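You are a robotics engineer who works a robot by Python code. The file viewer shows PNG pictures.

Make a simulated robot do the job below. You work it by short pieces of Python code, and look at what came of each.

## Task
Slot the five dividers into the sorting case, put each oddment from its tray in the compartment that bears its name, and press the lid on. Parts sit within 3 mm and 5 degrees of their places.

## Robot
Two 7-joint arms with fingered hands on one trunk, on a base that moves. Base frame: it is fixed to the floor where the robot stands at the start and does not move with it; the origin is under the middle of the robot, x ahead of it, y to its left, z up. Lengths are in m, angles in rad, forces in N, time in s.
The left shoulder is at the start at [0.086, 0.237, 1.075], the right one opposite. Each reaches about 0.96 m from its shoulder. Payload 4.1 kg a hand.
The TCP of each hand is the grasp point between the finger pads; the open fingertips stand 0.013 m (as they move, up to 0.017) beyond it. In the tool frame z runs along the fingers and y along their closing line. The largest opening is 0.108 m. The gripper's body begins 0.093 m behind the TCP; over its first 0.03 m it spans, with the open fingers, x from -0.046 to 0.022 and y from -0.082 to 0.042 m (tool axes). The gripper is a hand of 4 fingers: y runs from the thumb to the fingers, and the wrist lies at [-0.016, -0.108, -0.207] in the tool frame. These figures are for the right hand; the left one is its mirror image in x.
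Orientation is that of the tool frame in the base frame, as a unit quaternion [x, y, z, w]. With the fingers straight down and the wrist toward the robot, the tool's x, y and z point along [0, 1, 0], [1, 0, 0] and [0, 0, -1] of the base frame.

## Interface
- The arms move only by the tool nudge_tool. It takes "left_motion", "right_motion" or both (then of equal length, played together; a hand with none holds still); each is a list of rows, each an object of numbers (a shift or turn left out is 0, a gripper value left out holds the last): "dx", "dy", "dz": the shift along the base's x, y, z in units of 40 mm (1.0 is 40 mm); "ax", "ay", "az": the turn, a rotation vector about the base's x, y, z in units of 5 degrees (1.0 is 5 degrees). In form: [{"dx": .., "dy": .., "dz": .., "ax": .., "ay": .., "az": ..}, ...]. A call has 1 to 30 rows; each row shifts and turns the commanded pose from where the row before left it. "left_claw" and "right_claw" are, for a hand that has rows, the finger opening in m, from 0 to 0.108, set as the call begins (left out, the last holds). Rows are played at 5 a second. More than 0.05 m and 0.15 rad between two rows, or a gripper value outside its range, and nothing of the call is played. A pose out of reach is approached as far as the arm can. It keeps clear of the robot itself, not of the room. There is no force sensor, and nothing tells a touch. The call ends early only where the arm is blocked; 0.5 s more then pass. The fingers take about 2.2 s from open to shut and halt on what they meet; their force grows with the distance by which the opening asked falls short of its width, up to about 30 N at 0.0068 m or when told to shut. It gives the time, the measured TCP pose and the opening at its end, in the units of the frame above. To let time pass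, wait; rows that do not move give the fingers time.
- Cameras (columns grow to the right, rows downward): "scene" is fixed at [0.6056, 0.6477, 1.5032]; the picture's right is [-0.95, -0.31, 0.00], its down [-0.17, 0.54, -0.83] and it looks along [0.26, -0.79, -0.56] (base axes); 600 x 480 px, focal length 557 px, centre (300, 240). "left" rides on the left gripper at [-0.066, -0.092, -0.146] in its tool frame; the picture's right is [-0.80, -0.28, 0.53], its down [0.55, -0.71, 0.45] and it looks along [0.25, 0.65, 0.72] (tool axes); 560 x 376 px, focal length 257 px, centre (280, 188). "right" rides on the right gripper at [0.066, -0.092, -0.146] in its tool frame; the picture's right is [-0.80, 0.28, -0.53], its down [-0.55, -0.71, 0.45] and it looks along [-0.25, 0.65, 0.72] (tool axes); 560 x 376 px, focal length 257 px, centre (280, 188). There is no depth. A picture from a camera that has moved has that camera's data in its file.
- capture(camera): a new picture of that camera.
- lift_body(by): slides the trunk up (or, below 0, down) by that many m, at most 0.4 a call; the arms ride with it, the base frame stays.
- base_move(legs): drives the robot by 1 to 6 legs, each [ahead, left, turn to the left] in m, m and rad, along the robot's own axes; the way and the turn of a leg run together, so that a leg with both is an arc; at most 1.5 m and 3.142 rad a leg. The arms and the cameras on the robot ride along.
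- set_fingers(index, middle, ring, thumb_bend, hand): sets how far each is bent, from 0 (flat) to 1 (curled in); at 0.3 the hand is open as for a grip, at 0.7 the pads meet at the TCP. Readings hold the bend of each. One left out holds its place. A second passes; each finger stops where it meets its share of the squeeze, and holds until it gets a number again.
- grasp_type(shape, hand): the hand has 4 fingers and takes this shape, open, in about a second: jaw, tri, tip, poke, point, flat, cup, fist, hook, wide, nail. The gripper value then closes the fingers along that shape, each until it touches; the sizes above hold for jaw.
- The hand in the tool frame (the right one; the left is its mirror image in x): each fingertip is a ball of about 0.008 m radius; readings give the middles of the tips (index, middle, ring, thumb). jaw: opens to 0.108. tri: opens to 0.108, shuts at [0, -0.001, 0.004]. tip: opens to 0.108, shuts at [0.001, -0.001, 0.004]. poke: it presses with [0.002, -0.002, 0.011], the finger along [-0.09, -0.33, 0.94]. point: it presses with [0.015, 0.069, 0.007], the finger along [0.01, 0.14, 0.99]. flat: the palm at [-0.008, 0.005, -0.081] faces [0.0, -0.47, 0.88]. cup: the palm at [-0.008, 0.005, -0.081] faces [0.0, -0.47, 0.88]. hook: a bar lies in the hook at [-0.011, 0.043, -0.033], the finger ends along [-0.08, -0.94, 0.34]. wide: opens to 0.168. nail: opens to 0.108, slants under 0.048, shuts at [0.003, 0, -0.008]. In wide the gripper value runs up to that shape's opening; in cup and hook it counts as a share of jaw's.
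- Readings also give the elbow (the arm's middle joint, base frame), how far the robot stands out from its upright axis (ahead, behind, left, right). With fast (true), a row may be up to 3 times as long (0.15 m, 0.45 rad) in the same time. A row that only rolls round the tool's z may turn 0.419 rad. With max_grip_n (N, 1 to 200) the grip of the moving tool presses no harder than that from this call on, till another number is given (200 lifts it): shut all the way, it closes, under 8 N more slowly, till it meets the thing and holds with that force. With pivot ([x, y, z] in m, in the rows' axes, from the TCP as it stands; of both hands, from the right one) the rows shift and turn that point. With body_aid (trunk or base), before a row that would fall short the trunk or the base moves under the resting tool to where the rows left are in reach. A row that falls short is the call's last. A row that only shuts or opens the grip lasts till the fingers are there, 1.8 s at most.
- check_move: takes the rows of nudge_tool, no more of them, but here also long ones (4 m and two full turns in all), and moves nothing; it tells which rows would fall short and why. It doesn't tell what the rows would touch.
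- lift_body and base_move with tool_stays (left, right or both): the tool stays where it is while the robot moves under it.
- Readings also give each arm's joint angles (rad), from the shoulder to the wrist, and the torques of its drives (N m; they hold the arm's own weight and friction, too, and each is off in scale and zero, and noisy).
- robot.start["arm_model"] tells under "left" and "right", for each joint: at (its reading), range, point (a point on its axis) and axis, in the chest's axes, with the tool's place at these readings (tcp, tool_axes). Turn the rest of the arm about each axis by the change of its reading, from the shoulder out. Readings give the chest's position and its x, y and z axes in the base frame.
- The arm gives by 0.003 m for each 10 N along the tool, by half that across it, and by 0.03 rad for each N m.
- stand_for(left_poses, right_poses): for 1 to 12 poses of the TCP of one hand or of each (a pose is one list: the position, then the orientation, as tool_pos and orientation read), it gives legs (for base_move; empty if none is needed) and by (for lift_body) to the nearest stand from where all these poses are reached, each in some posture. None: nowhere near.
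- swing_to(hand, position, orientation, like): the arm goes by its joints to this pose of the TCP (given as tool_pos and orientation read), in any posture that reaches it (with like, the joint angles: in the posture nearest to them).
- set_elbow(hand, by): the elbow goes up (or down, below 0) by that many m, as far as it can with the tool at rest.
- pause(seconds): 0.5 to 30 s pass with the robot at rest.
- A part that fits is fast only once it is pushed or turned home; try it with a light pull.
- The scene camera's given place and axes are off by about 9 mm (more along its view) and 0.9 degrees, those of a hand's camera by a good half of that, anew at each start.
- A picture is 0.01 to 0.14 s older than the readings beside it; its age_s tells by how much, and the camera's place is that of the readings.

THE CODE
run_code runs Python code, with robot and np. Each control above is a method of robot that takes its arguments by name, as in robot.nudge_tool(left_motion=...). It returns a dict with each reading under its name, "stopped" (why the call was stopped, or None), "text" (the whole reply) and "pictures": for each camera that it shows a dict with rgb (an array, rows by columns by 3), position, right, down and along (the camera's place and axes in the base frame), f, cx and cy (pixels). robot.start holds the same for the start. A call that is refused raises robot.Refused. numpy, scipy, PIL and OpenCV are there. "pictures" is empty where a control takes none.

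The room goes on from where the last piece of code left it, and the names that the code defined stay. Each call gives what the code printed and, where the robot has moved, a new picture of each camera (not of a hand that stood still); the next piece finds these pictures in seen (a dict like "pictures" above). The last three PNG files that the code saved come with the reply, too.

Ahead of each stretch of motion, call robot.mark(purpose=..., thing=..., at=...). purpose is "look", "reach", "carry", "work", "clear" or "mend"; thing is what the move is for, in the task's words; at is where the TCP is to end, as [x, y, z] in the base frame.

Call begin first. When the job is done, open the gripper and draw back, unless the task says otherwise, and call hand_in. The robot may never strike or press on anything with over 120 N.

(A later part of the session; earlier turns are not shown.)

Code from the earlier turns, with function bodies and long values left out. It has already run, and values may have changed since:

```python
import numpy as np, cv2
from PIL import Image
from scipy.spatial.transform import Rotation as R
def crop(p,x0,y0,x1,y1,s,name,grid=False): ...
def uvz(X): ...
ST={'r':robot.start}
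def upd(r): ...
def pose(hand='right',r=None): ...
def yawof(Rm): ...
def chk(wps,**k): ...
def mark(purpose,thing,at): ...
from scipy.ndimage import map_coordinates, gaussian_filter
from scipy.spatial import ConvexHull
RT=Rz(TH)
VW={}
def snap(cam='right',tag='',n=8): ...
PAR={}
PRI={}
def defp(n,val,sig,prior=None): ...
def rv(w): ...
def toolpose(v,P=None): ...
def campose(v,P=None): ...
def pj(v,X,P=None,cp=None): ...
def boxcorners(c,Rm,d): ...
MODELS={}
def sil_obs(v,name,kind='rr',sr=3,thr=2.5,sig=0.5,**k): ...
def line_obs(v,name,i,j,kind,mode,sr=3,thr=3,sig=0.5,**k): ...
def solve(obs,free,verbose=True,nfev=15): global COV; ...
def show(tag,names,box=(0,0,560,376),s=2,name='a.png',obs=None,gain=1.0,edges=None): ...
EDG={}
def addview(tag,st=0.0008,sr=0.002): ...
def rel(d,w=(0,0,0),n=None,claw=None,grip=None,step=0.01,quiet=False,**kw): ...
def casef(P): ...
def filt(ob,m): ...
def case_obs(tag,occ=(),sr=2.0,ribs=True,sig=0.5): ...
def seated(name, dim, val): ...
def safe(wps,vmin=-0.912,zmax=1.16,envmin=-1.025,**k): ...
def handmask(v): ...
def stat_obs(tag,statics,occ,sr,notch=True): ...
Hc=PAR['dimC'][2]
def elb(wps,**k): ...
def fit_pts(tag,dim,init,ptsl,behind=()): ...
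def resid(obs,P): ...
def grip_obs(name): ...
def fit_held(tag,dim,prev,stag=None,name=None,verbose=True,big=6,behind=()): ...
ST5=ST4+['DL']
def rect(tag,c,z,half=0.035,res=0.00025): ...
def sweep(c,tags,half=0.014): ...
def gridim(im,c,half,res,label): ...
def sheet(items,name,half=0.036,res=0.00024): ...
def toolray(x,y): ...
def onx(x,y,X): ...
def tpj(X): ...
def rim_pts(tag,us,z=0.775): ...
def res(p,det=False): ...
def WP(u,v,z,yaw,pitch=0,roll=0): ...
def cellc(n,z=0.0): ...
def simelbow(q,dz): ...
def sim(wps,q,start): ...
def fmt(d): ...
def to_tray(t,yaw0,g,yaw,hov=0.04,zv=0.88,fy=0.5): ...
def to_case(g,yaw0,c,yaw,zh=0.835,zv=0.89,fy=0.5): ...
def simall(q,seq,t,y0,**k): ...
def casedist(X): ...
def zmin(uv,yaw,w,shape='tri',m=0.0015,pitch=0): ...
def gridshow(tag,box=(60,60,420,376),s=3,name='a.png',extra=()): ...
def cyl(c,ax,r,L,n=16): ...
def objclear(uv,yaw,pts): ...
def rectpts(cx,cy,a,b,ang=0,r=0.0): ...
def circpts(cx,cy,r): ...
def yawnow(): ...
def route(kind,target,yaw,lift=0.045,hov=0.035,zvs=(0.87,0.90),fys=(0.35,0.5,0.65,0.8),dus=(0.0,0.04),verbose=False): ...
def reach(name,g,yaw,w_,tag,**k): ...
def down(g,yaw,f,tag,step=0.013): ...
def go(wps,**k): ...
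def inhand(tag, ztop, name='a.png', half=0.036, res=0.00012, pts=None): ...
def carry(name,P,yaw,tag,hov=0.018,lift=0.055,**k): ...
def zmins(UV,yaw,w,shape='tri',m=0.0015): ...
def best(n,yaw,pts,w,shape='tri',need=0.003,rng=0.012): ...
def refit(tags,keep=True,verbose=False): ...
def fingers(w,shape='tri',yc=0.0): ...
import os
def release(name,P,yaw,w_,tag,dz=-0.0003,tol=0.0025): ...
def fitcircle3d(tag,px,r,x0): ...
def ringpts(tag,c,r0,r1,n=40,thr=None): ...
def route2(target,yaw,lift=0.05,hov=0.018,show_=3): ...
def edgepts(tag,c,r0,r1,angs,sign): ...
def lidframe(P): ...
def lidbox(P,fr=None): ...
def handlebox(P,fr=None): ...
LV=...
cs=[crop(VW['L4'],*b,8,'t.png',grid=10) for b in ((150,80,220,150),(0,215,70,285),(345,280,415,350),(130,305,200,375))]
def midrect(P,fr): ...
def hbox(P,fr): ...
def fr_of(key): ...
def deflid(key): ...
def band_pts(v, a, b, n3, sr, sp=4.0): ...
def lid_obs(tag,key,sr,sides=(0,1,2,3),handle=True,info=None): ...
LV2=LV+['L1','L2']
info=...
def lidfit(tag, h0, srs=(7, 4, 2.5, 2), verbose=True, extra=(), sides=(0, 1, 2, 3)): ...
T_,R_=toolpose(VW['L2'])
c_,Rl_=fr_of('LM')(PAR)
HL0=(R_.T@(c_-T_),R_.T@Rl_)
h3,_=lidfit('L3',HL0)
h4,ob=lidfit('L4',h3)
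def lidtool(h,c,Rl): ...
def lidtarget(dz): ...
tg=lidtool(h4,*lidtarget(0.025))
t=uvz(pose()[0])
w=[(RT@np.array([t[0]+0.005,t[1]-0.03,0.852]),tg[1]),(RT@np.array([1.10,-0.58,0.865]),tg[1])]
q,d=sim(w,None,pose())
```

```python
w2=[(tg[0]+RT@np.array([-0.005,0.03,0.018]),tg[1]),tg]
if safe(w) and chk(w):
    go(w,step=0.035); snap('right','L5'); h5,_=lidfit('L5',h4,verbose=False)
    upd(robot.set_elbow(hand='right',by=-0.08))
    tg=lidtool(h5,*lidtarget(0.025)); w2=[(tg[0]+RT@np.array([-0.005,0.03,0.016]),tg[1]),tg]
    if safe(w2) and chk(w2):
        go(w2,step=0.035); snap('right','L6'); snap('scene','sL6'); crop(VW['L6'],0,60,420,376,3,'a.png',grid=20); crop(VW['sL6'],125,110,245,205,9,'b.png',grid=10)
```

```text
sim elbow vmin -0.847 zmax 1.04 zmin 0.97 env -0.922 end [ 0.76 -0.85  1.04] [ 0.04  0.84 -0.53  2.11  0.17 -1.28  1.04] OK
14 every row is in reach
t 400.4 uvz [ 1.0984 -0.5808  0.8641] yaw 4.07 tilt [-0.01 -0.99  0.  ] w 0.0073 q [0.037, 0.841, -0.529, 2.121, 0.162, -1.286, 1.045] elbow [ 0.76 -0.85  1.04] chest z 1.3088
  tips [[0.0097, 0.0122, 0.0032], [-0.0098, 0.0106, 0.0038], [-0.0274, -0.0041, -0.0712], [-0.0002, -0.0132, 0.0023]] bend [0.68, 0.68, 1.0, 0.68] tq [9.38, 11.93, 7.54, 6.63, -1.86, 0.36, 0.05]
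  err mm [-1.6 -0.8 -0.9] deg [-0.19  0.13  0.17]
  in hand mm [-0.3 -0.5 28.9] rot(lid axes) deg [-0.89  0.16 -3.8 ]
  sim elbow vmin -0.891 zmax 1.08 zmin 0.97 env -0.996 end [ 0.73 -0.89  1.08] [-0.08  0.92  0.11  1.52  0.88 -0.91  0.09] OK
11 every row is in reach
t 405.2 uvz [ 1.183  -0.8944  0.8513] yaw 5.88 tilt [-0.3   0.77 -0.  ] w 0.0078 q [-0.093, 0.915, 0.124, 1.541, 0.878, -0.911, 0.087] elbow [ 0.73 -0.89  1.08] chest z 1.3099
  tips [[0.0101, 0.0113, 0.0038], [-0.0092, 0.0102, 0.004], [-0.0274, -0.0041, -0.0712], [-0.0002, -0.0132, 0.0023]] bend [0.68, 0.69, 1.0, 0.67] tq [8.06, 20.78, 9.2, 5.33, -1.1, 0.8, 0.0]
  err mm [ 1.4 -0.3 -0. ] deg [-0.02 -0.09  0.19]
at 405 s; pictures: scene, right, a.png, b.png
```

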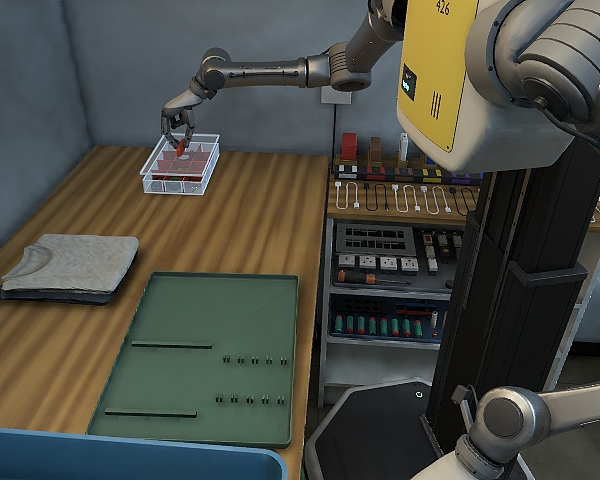

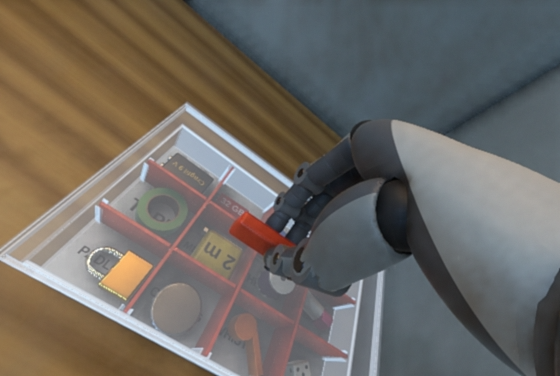

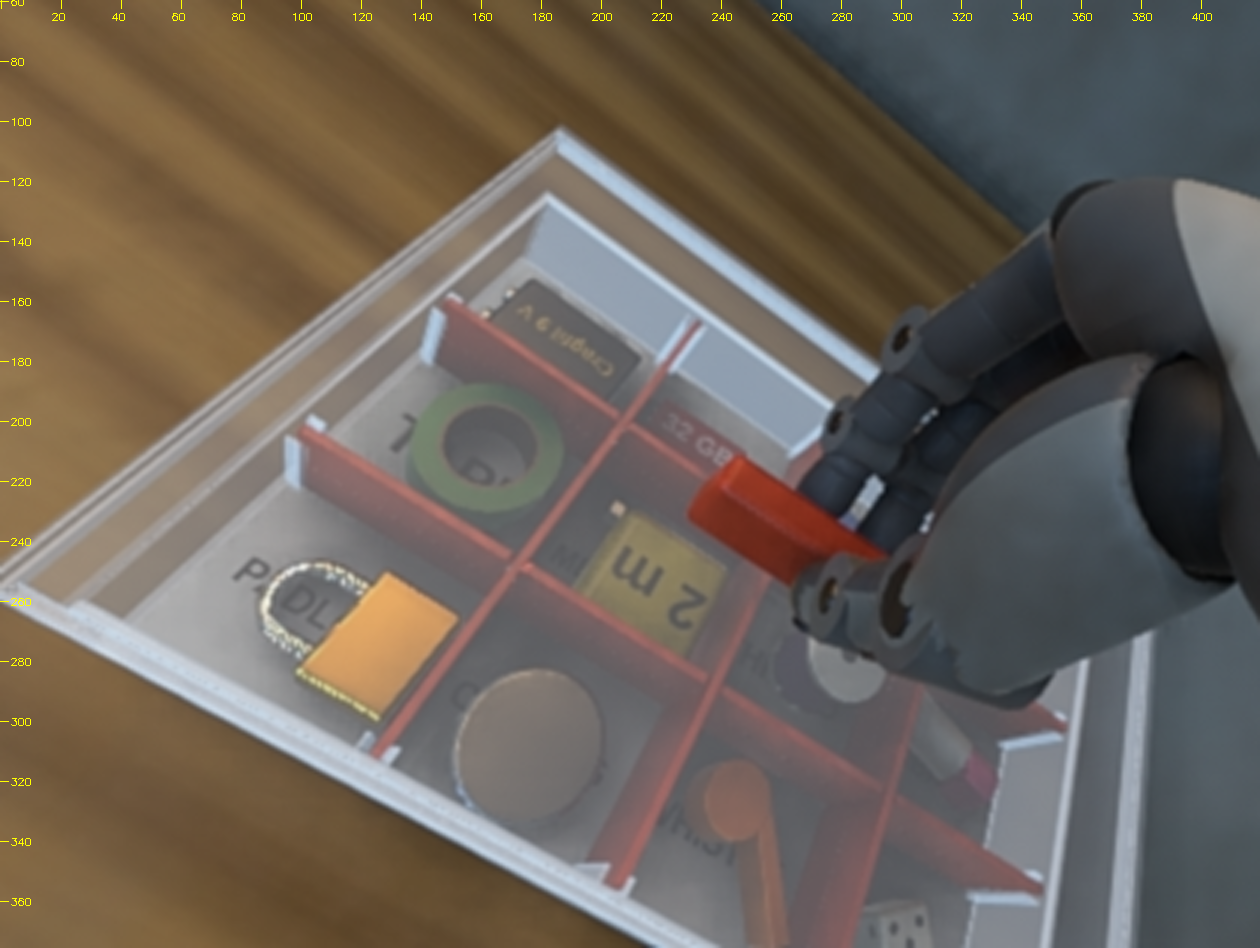

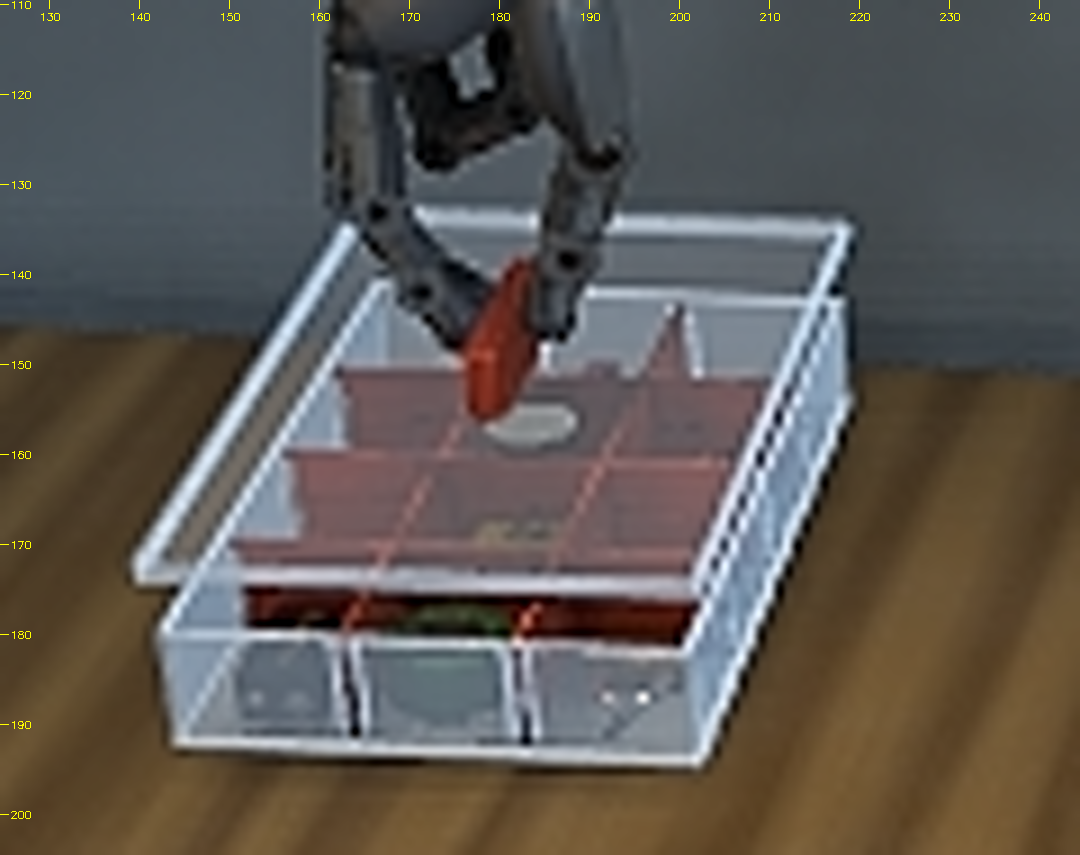

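```python
addview('L6',0.0005,0.0015)
h6,ob=lidfit('L6',h5,srs=(4,2.5,2))
h6b,ob=lidfit('L6',h4,srs=(7,5,4,2.5,2))
show('L6',['LPL6m','LPL6h'],(0,60,420,376),3,'a.png',ob)
h5b,ob5=lidfit('L5',h6b,srs=(3,2.5,2)); show('L5',['LPL5m','LPL5h'],(0,60,420,376),3,'b.png',ob5)
cs=[crop(VW[t_],215,185,315,275,4,'c.png',grid=10) for t_ in ('L4','L5','L6')]; Image.fromarray(np.hstack(cs)).save('c.png')
```

```text
n 107 median|r| px 0.15 frac>1px 0.00
  LPL6 [1181.9 -893.8  821.3   -8.8   -1.4   33.7] +- [0.1 0.1 0.2 1.9 2.8 1.5]
  in hand mm [-0.  -0.3 29.6] rot(lid axes) deg [-1.39  0.18 -3.95]
n 106 median|r| px 0.15 frac>1px 0.00
  LPL6 [1181.9 -893.8  821.3   -8.8   -1.4   33.7] +- [0.1 0.1 0.2 1.9 2.8 1.6]
  in hand mm [-0.  -0.3 29.6] rot(lid axes) deg [-1.39  0.19 -3.95]
n 118 median|r| px 0.03 frac>1px 0.00
  LPL5 [1098.1 -581.9  836.4  -32.1    0.8    3. ] +- [0.1 0.1 0.1 1.8 2.7 1.5]
  in hand mm [-0.3 -0.5 28.8] rot(lid axes) deg [-0.92  0.17 -3.82]
at 405 s; pictures: a.png, b.png, c.png
```

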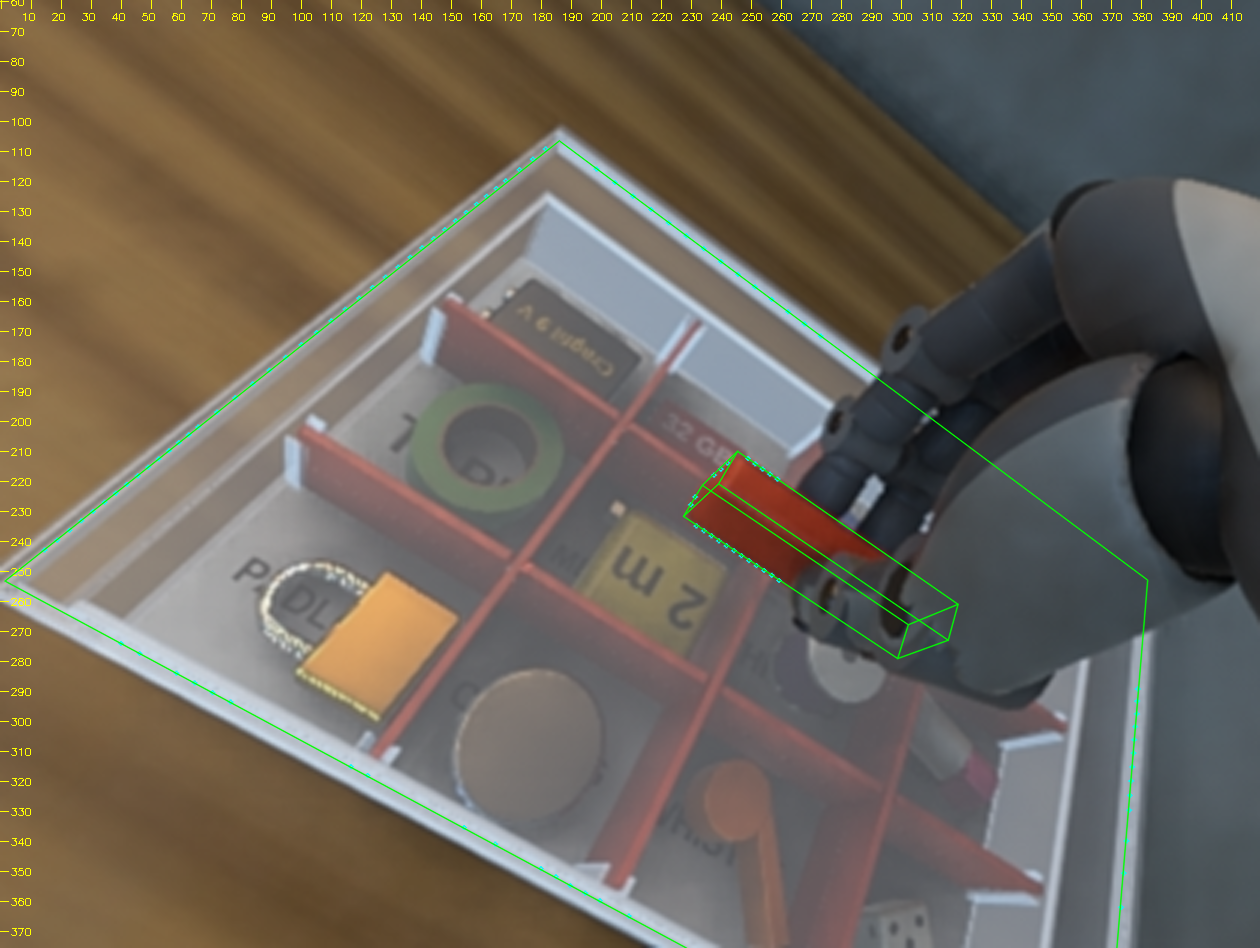

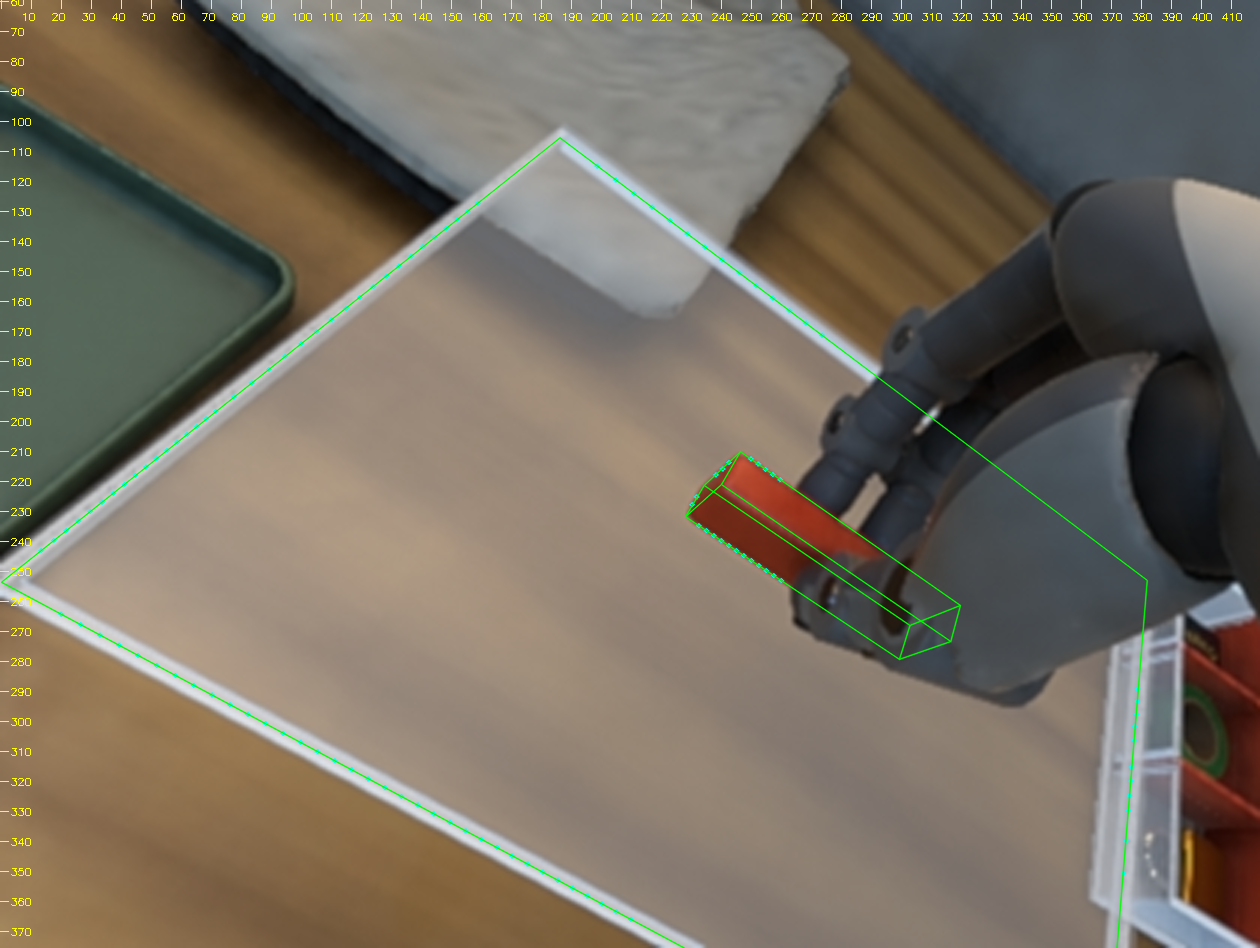

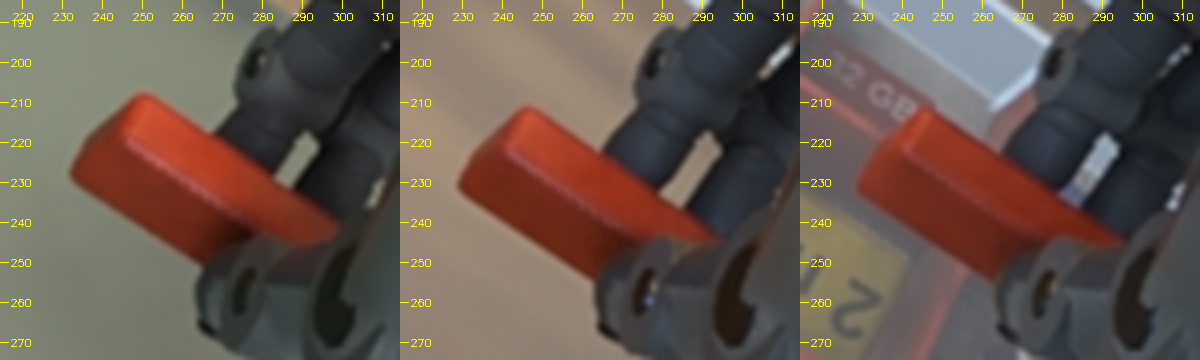

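```python
def lidmask(tag,key,grow=2):
    v=VW[tag]; m=np.zeros(v['rgb'].shape[:2],np.uint8); c,Rl=fr_of(key)(PAR); a,b=PAR['LMd']/2
    for cx,cy,dx,dy in ((a,0,0.003,2*b),(-a,0,0.003,2*b),(0,b,2*a,0.003),(0,-b,2*a,0.003)):
        uv=pj(v,boxcorners(c+Rl@[cx,cy,0.0015],Rl,[dx,dy,0.010])); cv2.fillConvexPoly(m,np.round(uv[ConvexHull(uv).vertices]).astype(np.int32),1)
    uv=pj(v,MODELS[key+'h'](PAR)); cv2.fillConvexPoly(m,np.round(uv[ConvexHull(uv).vertices]).astype(np.int32),1)
    return cv2.dilate(m,np.ones((2*grow+1,2*grow+1),np.uint8))
CASE1=PAR['case'].copy()
def casefit(tag,key,srs=(3,2,1.5),verbose=True,zs=0.0005):
    PRI['case']=(PAR['case'].copy(),np.array([0.002,0.002,zs,0.01])); m=lidmask(tag,key)
    for sr in srs:
        ob=filt([o for o in case_obs(tag,ST5,sr=sr,ribs=True) if o[2]!='bot']+stat_obs(tag,ST5,[],sr,notch=False),m)
        solve(ob,['case'],verbose=verbose and sr==srs[-1],nfev=4)
    return ob
def lidrel(key):
    c,Rl=fr_of(key)(PAR); cs,Rc=lidtarget(0); d=Rc.T@(c-cs); w=np.degrees(R.from_matrix(Rc.T@Rl).as_rotvec())
    X=(MODELS[key+'m'](PAR)-cs)@Rc; print('  lid vs seat mm',(d*1000).round(1),'deg',w.round(2),'corner heights',(X[:,2]*1000).round(1)); return d,w
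ob=casefit('L6','LPL6'); print((PAR['case']-CASE1)*1000); lidrel('LPL6')
show('L6',['LPL6m'],(0,60,420,376),3,'a.png',ob); gridshow('L6',box=(0,60,420,376),name='b.png');
```

```text
n 398 median|r| px 0.29 frac>1px 0.05
  case [1181.6 -894.   763.5   32.7] +- [0.1 0.1 0.2 1. ]
[ 0.4035 -0.0558 -0.4297 -0.9181]
  lid vs seat mm [ 0.4  0.2 24.2] deg [-0.5  -0.07  0.06] corner heights [25.2 25.4 23.2 23. ]
at 405 s; pictures: a.png, b.png
```

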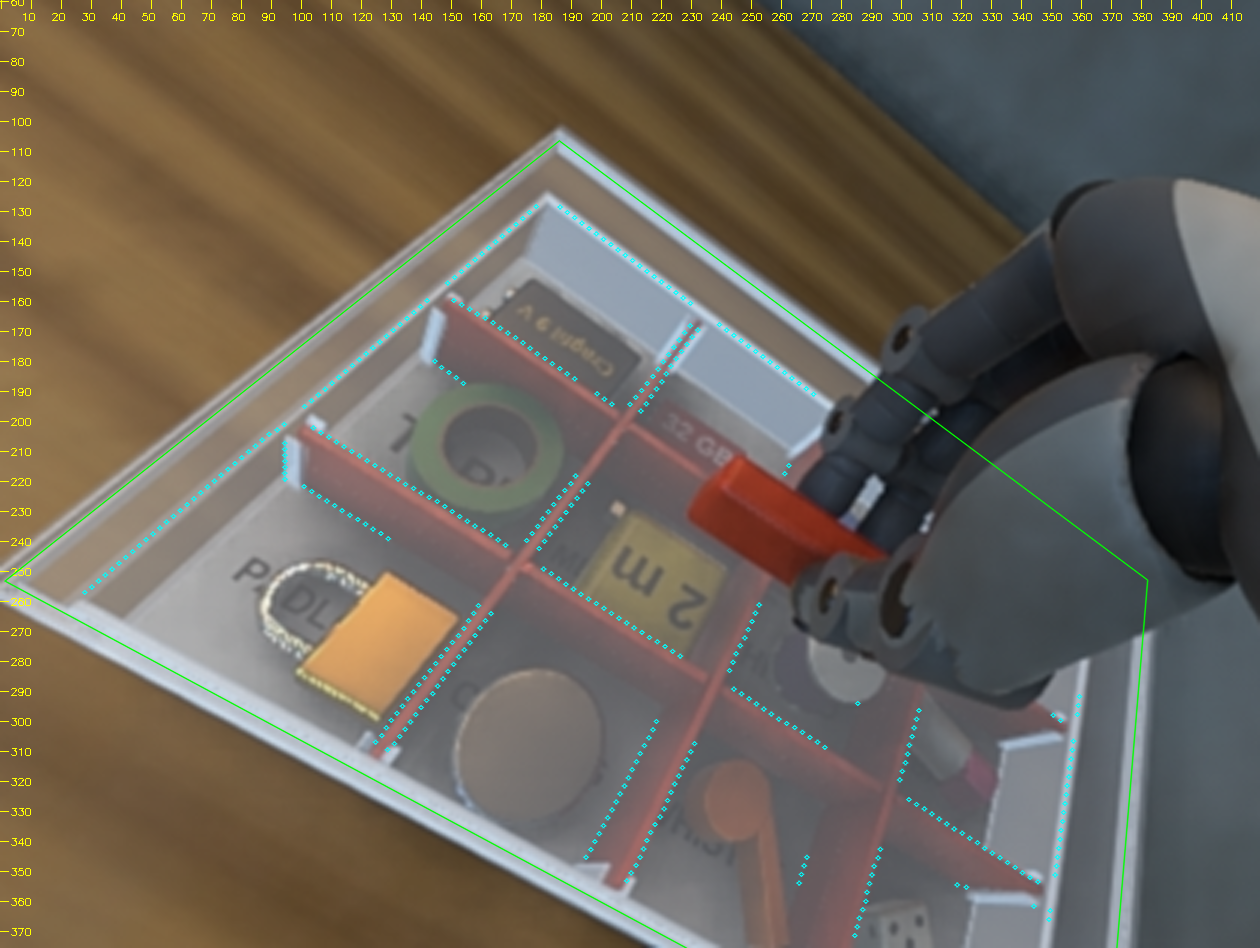

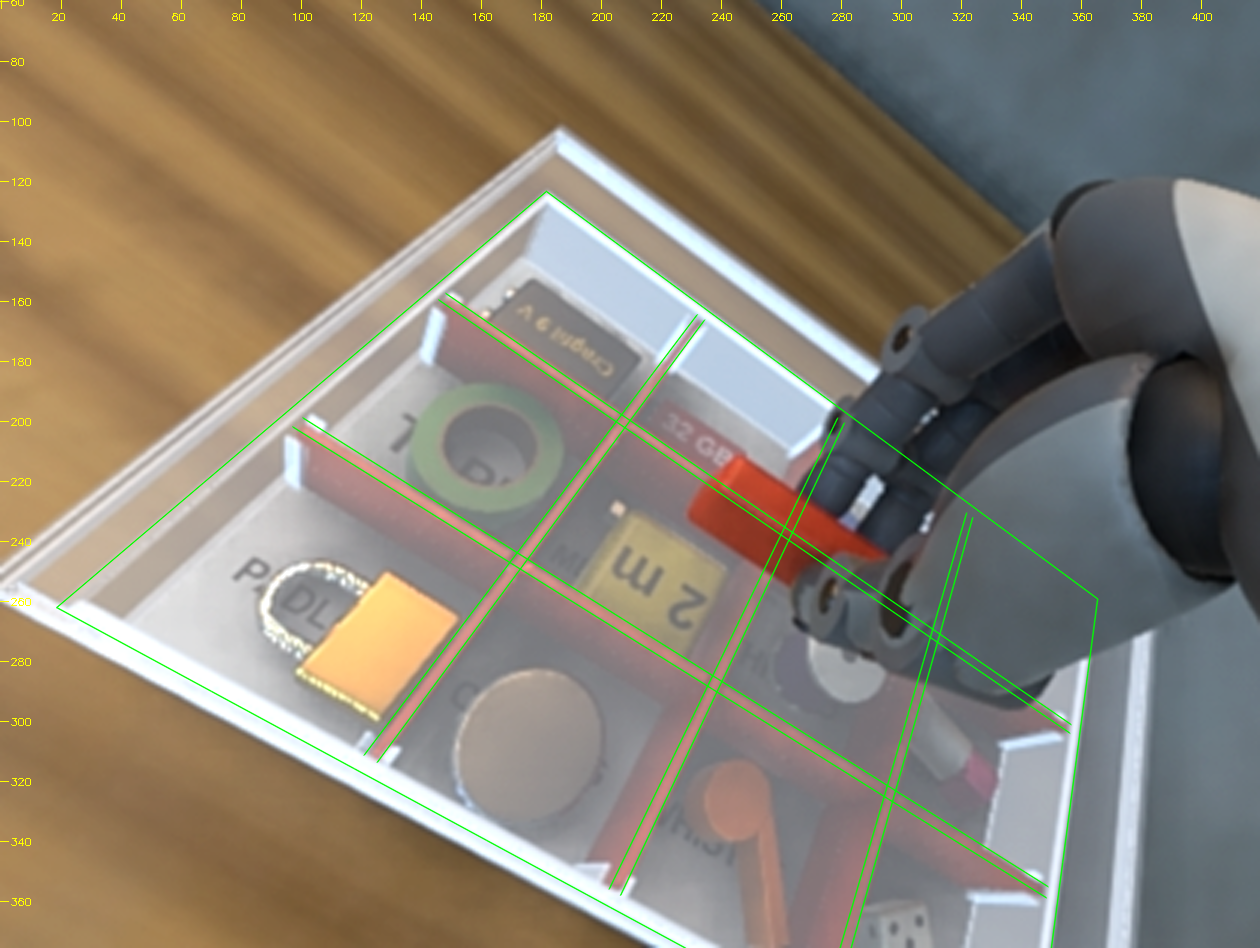

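```python
def lidstep(tag,h,dz_to,d,w,gain=0.8,step=0.007,**k):
    Rc=casef(PAR)[1]; dw=-np.radians(w)*gain; arm=np.array([0,0,h[0][2]])
    dd=np.r_[-d[:2]*gain,dz_to-d[2]]+np.cross(dw,arm)
    rel(Rc@dd,Rc@dw,step=step,**k); ST['tgt']=None; return lidlook(tag,h)
def lidlook(tag,h,srs=(4,2.5,2),sides=(0,1,2,3)):
    snap('right',tag); snap('scene','s'+tag); addview(tag,0.0005,0.0015)
    h,ob=lidfit(tag,h,srs=srs,sides=sides); ob2=casefit(tag,'LP'+tag); d,w=lidrel('LP'+tag)
    show(tag,['LP'+tag+'m','LP'+tag+'h'],(0,60,420,376),3,'a.png',ob+ob2); crop(VW['s'+tag],125,110,245,205,9,'b.png',grid=10); return h,d,w
d,w=lidrel('LPL6')
h7,d,w=lidstep('L7',h6b,0.0105,d,w)
```

```text
lid vs seat mm [ 0.4  0.2 24.2] deg [-0.5  -0.07  0.06] corner heights [25.2 25.4 23.2 23. ]
t 406.1 uvz [ 1.1807 -0.8936  0.8372] yaw 5.88 tilt [-0.18  1.53 -0.  ] w 0.0067 q [-0.087, 0.901, 0.113, 1.508, 0.892, -0.887, 0.063] elbow [ 0.74 -0.89  1.07] chest z 1.3099
  tips [[0.0101, 0.0113, 0.0038], [-0.0092, 0.0102, 0.004], [-0.0274, -0.0041, -0.0712], [0.0003, -0.0126, 0.0037]] bend [0.68, 0.69, 1.0, 0.68] tq [7.77, 21.41, 9.17, 5.53, -1.13, 0.81, 0.08]
n 128 median|r| px 0.08 frac>1px 0.00
  LPL7 [1180.6 -894.1  808.4    6.   -10.8   40.6] +- [0.1 0.1 0.1 1.8 2.8 1.5]
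  in hand mm [-0.2 -0.4 29.1] rot(lid axes) deg [-1.25 -0.48 -3.57]
n 380 median|r| px 0.24 frac>1px 0.03
  case [1181.6 -893.9  764.    32.5] +- [0.1 0.1 0.1 1.1]
  lid vs seat mm [-1.  -0.2 10.8] deg [ 0.34 -0.62  0.46] corner heights [ 9.2 11.  12.4 10.7]
at 406 s; pictures: scene, right, a.png, b.png
```

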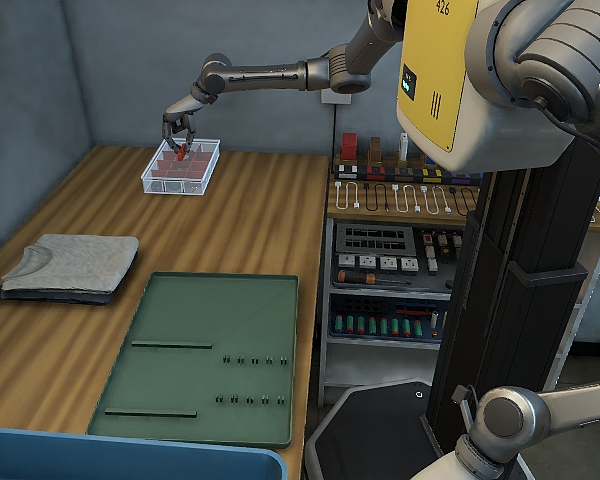

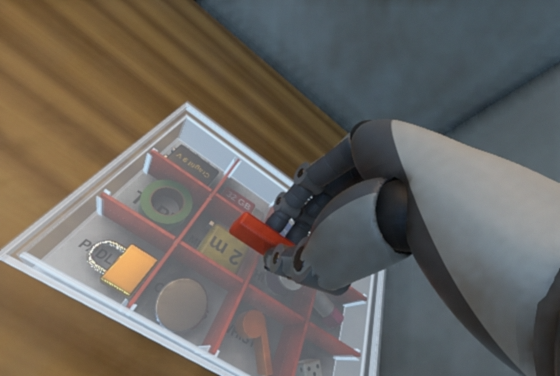

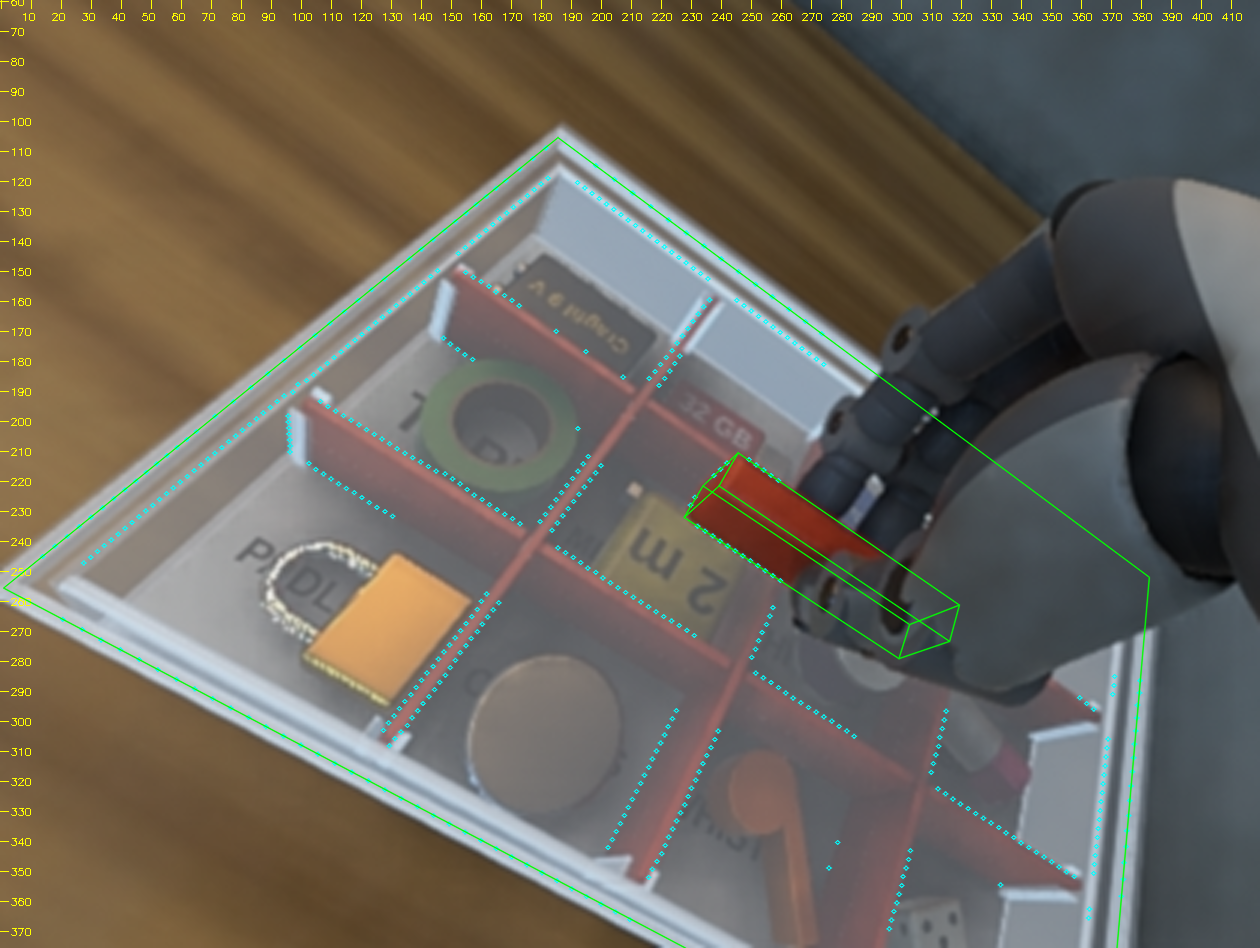

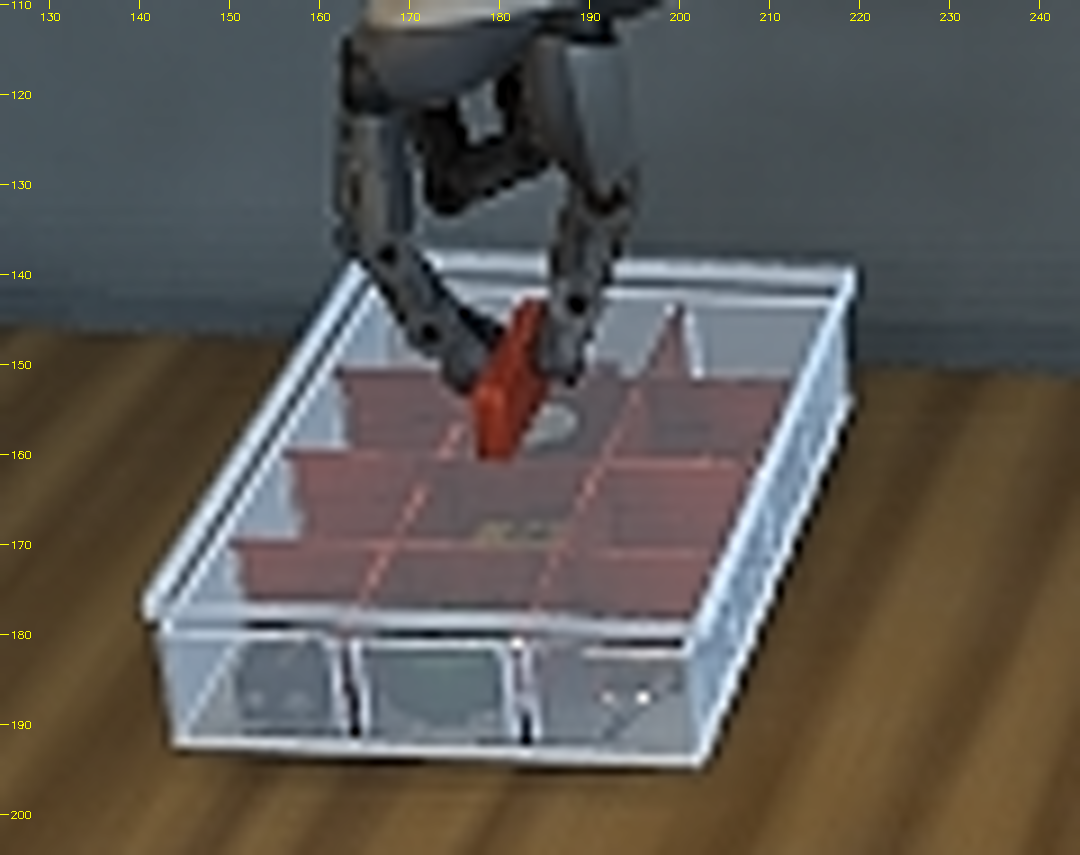

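```python
defp('LE',[0.0012,0.0034],[0.002,0.0001])
def outer(P,fr):
    c,Rm=fr; a,b=P['LMd']/2+P['LE'][0]; return c+np.array([[-a,-b,0],[a,-b,0],[a,b,0],[-a,b,0]])@Rm.T-Rm[:,2]*P['LE'][1]
_deflid=deflid
def deflid(key): _deflid(key); MODELS[key+'o']=lambda P:outer(P,fr_of(key)(P)); EDG[key+'o']=[(3,0)]
def near_obs(tag,key,sr):
    v=VW[tag]; uv=pj(v,MODELS[key+'o'](PAR)); d=uv[0]-uv[3]; n=np.array([d[1],-d[0]]); so=1 if (uv[3]-uv.mean(0))@n>0 else -1
    return line_obs(v,key+'o',3,0,'blue',-so,sr=sr,thr=8,margin=6)
for k_ in ('LPL4','LPL5','LPL6','LPL7'): deflid(k_)
for sr in (3,2): ob=near_obs('L5','LPL5',sr)+near_obs('L4','LPL4',sr); solve(ob,['LE'],verbose=sr==2)
def lidfit2(tag,sr_list=(2.5,2),scene=True,sides=(0,1,2)):
    key='LP'+tag; PRI[key]=(PAR[key].copy(),np.array([0.004]*3+[0.05]*3))
    for sr in sr_list:
        ob=lid_obs(tag,key,sr,sides=sides)+near_obs(tag,key,sr)
        if scene: ob+=lid_obs('s'+tag,key,1.5,sides=(0,1,2),handle=True)
        solve(ob,[key],verbose=sr==sr_list[-1],nfev=4)
    T,Rm=toolpose(VW[tag]); c,Rl=fr_of(key)(PAR); h=(Rm.T@(c-T),Rm.T@Rl)
    print('  in hand mm',(h[0]*1000).round(1),np.degrees(R.from_matrix(HL0[1].T@h[1]).as_rotvec()).round(2)); return h,ob
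for t_ in ('L6','L7'):
    for sc_ in (False,True): h7,ob=lidfit2(t_,scene=sc_); d,w=lidrel('LP'+t_)
print([(o[1],o[2],o[3],len(o[5])) for o in ob])
gridshow('sL7',box=(125,110,245,205),s=9,name='b.png',extra=[(MODELS['LPL7m'](PAR)[i],MODELS['LPL7m'](PAR)[(i+1)%4]) for i in range(4)]);
```

```text
n 157 median|r| px 0.06 frac>1px 0.00
  LE [1.4 3.4] +- [0.1 0.1]
n 170 median|r| px 0.08 frac>1px 0.00
  LPL6 [1181.4 -893.9  821.9   -4.7   -0.4   38.8] +- [0.1 0.1 0.1 1.8 2.7 1.4]
  in hand mm [-0.1 -0.8 28.9] [-1.15  0.24 -3.66]
  lid vs seat mm [-0.2 -0.  24.3] deg [-0.27 -0.02  0.36] corner heights [24.9 24.9 23.7 23.7]
n 206 median|r| px 0.12 frac>1px 0.00
  LPL6 [1181.4 -894.   822.    -3.7    0.3   38.9] +- [0.1 0.1 0.1 1.7 2.6 1.4]
  in hand mm [-0.2 -0.8 28.8] [-1.09  0.27 -3.65]
  lid vs seat mm [-0.2 -0.1 24.5] deg [-0.21  0.02  0.37] corner heights [25.  24.9 24.  24. ]
n 171 median|r| px 0.08 frac>1px 0.00
  LPL7 [1180.6 -894.1  808.4    6.   -10.6   40.5] +- [0.1 0.1 0.1 1.8 2.7 1.4]
  in hand mm [-0.2 -0.4 29.1] [-1.25 -0.48 -3.57]
  lid vs seat mm [-1.  -0.2 10.8] deg [ 0.34 -0.62  0.46] corner heights [ 9.2 11.  12.4 10.7]
n 204 median|r| px 0.09 frac>1px 0.00
  LPL7 [1180.6 -894.2  808.5    7.1   -9.8   40.7] +- [0.1 0.1 0.1 1.6 2.5 1.4]
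  in hand mm [-0.3 -0.4 29. ] [-1.19 -0.43 -3.57]
  lid vs seat mm [-1.  -0.3 10.9] deg [ 0.4  -0.57  0.47] corner heights [ 9.3 10.8 12.6 11. ]
[('L7', 'LPL7m', 0, 16), ('L7', 'LPL7m', 1, 14), ('L7', 'LPL7m', 2, 41), ('L7', 'LPL7h', np.int32(7), 5), ('L7', 'LPL7h', np.int32(0), 12), ('L7', 'LPL7h', np.int32(2), 2), ('L7', 'LPL7h', np.int32(6), 3), ('L7', 'LPL7o', 3, 78), ('sL7', 'LPL7m', 0, 9), ('sL7', 'LPL7m', 1, 10), ('sL7', 'LPL7m', 2, 10), ('sL7', 'LPL7h', np.int32(0), 2), ('sL7', 'LPL7h', np.int32(7), 2)]
at 406 s; pictures: b.png
```

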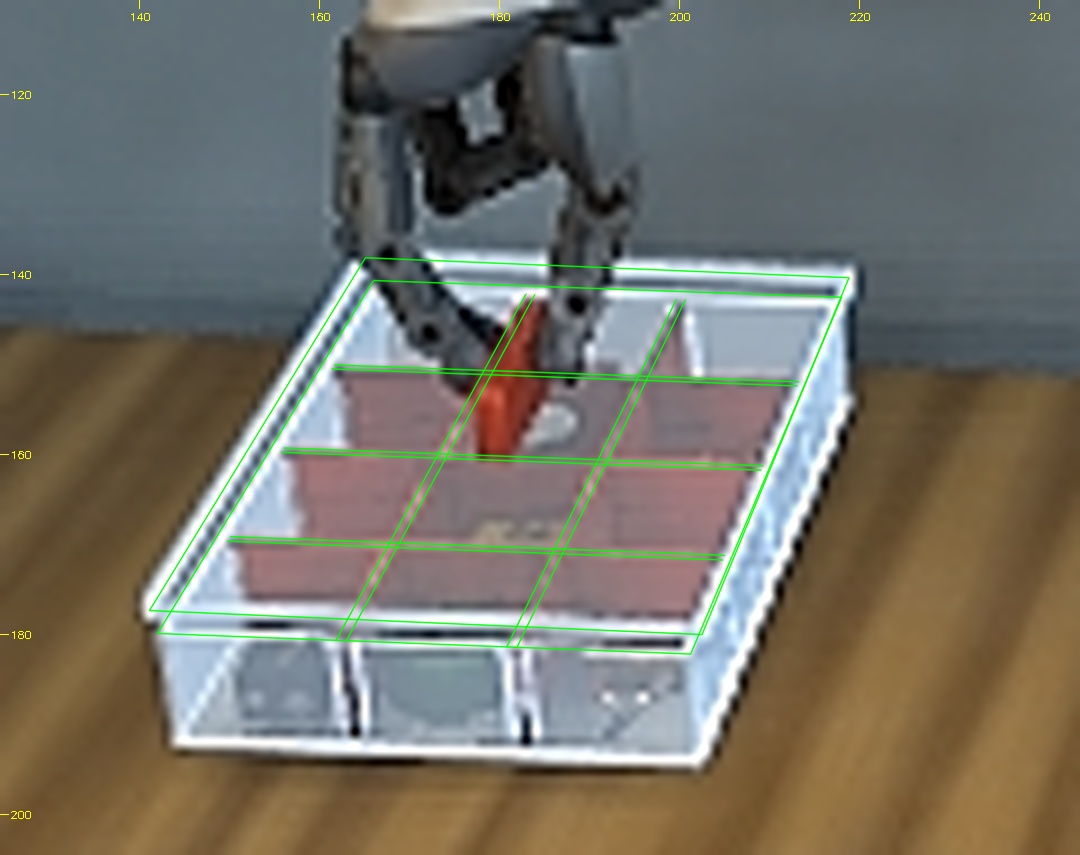

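```python
def lidlook(tag,h,srs=(3,2.5,2),sides=(0,1,2),case=True,scene=False):
    snap('right',tag); snap('scene','s'+tag); addview(tag,0.0005,0.0015)
    T,Rm=toolpose(VW[tag]); key='LP'+tag; defp(key,np.r_[T+Rm@h[0],R.from_matrix(Rm@h[1]).as_rotvec()],[0.005]*3+[0.08]*3); deflid(key)
    h,ob=lidfit2(tag,srs,scene=scene,sides=sides); ob2=casefit(tag,key) if case else []; d,w=lidrel(key)
    show(tag,[key+'m',key+'h'],(0,60,420,376),3,'a.png',ob+ob2); crop(VW['s'+tag],125,110,245,205,9,'b.png',grid=10); return h,d,w
h8,d,w=lidstep('L8',h7,0.0085,d,w,gain=0.75)
```

```text
t 406.8 uvz [ 1.1829 -0.8945  0.8346] yaw 5.47 tilt [0.51 0.91 0.  ] w 0.0074 q [-0.079, 0.899, 0.105, 1.503, 0.871, -0.897, 0.079] elbow [ 0.74 -0.89  1.07] chest z 1.3099
  tips [[0.0101, 0.0113, 0.0038], [-0.0092, 0.0102, 0.004], [-0.0274, -0.0041, -0.0712], [-0.0005, -0.0128, 0.0028]] bend [0.68, 0.69, 1.0, 0.67] tq [8.8, 20.82, 8.92, 5.0, -1.16, 0.77, 0.05]
n 164 median|r| px 0.06 frac>1px 0.00
  LPL8 [1181.6 -894.   806.4   -5.1    3.4   33. ] +- [0.1 0.1 0.1 1.8 2.7 1.4]
  in hand mm [-0.1 -0.5 29. ] [-1.24 -0.28 -3.57]
n 382 median|r| px 0.32 frac>1px 0.05
  case [1181.6 -894.1  764.    33.9] +- [0.1 0.1 0.2 1. ]
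  lid vs seat mm [0.  0.  8.8] deg [-0.29  0.2  -0.05] corner heights [9.7 9.2 7.9 8.5]
at 407 s; pictures: scene, a.png, b.png
```

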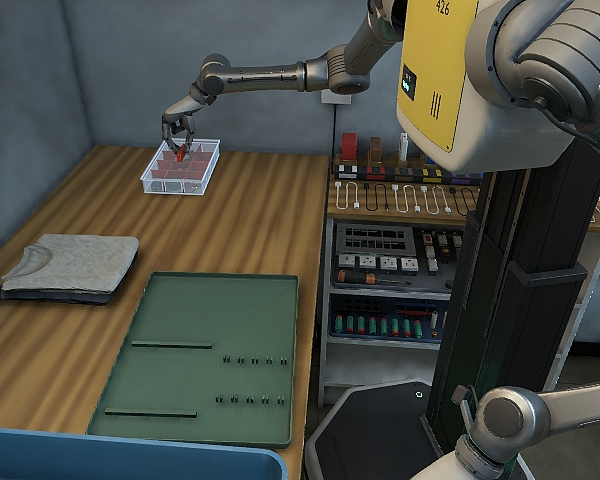

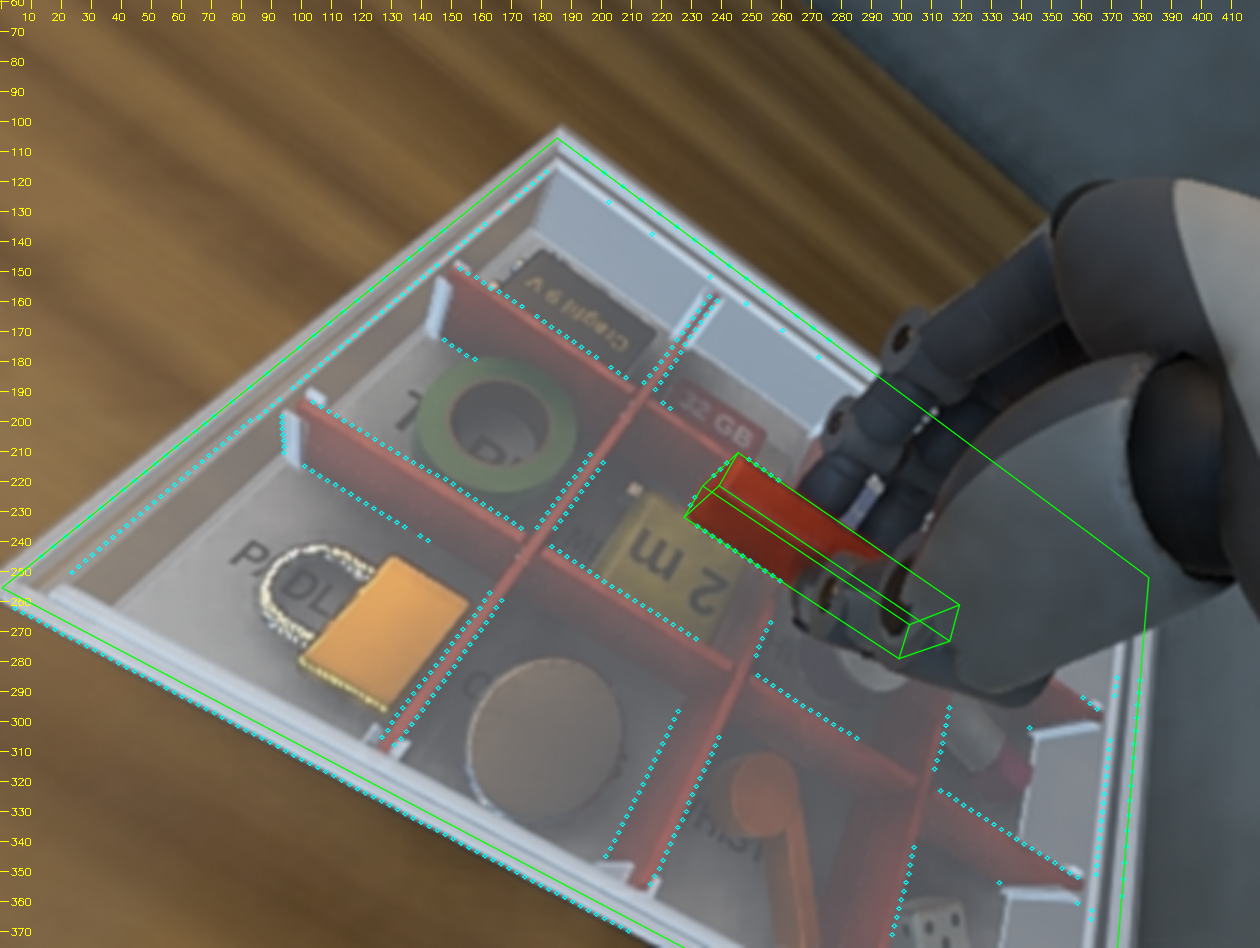

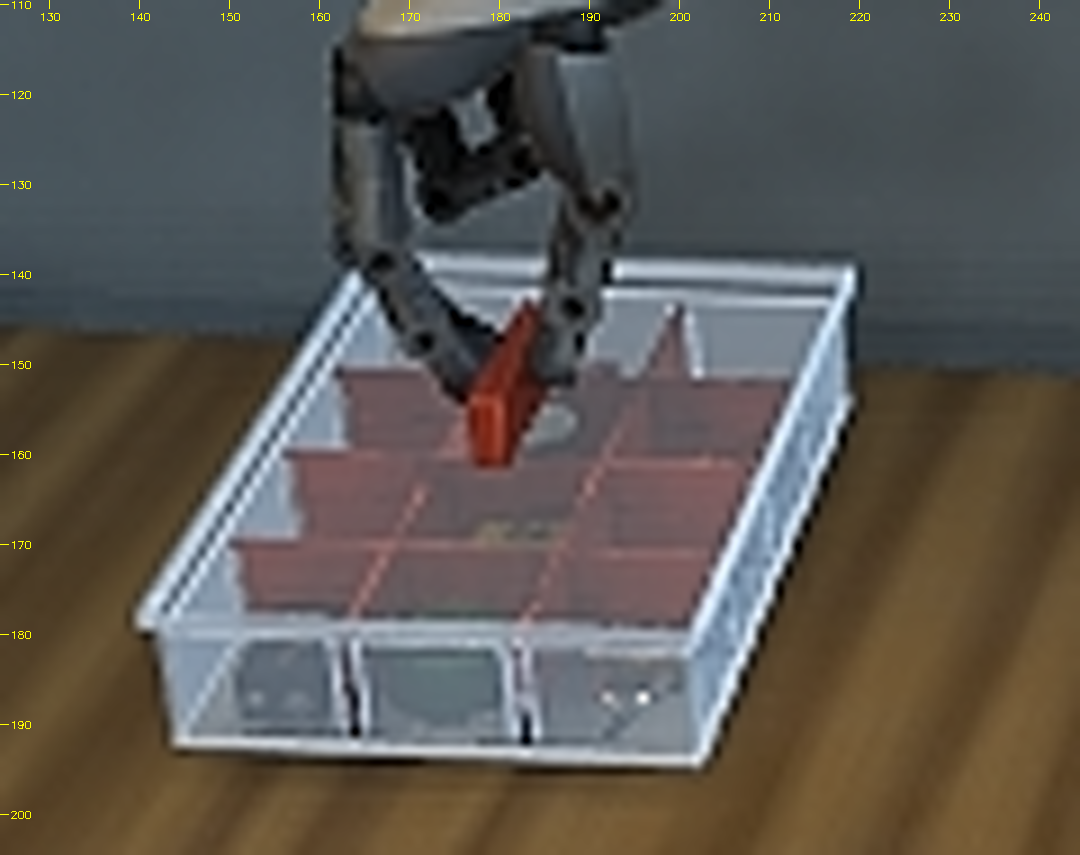

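```python
mark('work','lid',pose()[0]+[0,0,-0.022])
rel([0,0,-0.0095],step=0.003); ST['tgt']=None
h9,d,w=lidlook('L9',h8,srs=(4,3,2))
```

```text
t 408.1 uvz [ 1.1829 -0.8941  0.8283] yaw 5.47 tilt [0.25 0.95 0.  ] w 0.0076 q [-0.072, 0.888, 0.096, 1.482, 0.867, -0.881, 0.068] elbow [ 0.74 -0.88  1.07] chest z 1.3109
  tips [[0.0101, 0.0113, 0.0038], [-0.0092, 0.0102, 0.004], [-0.0274, -0.0041, -0.0712], [-0.0005, -0.0128, 0.0028]] bend [0.68, 0.69, 1.0, 0.67] tq [7.78, 18.85, 6.39, 5.14, -0.71, 0.39, 0.06]
n 167 median|r| px 0.17 frac>1px 0.01
  LPL9 [1182.8 -894.5  799.5   -3.4   -7.4   34.6] +- [0.1 0.1 0.2 2.1 3.3 1.6]
  in hand mm [-0.5 -0.1 29.3] [-1.19 -0.7  -3.49]
n 295 median|r| px 0.21 frac>1px 0.08
  case [1182.1 -894.2  765.    34.8] +- [0.1 0.1 0.2 1.2]
  lid vs seat mm [ 0.7 -0.3  1. ] deg [-0.2  -0.42 -0.01] corner heights [ 0.8  2.   1.1 -0. ]
at 408 s; pictures: scene, right, a.png, b.png
```

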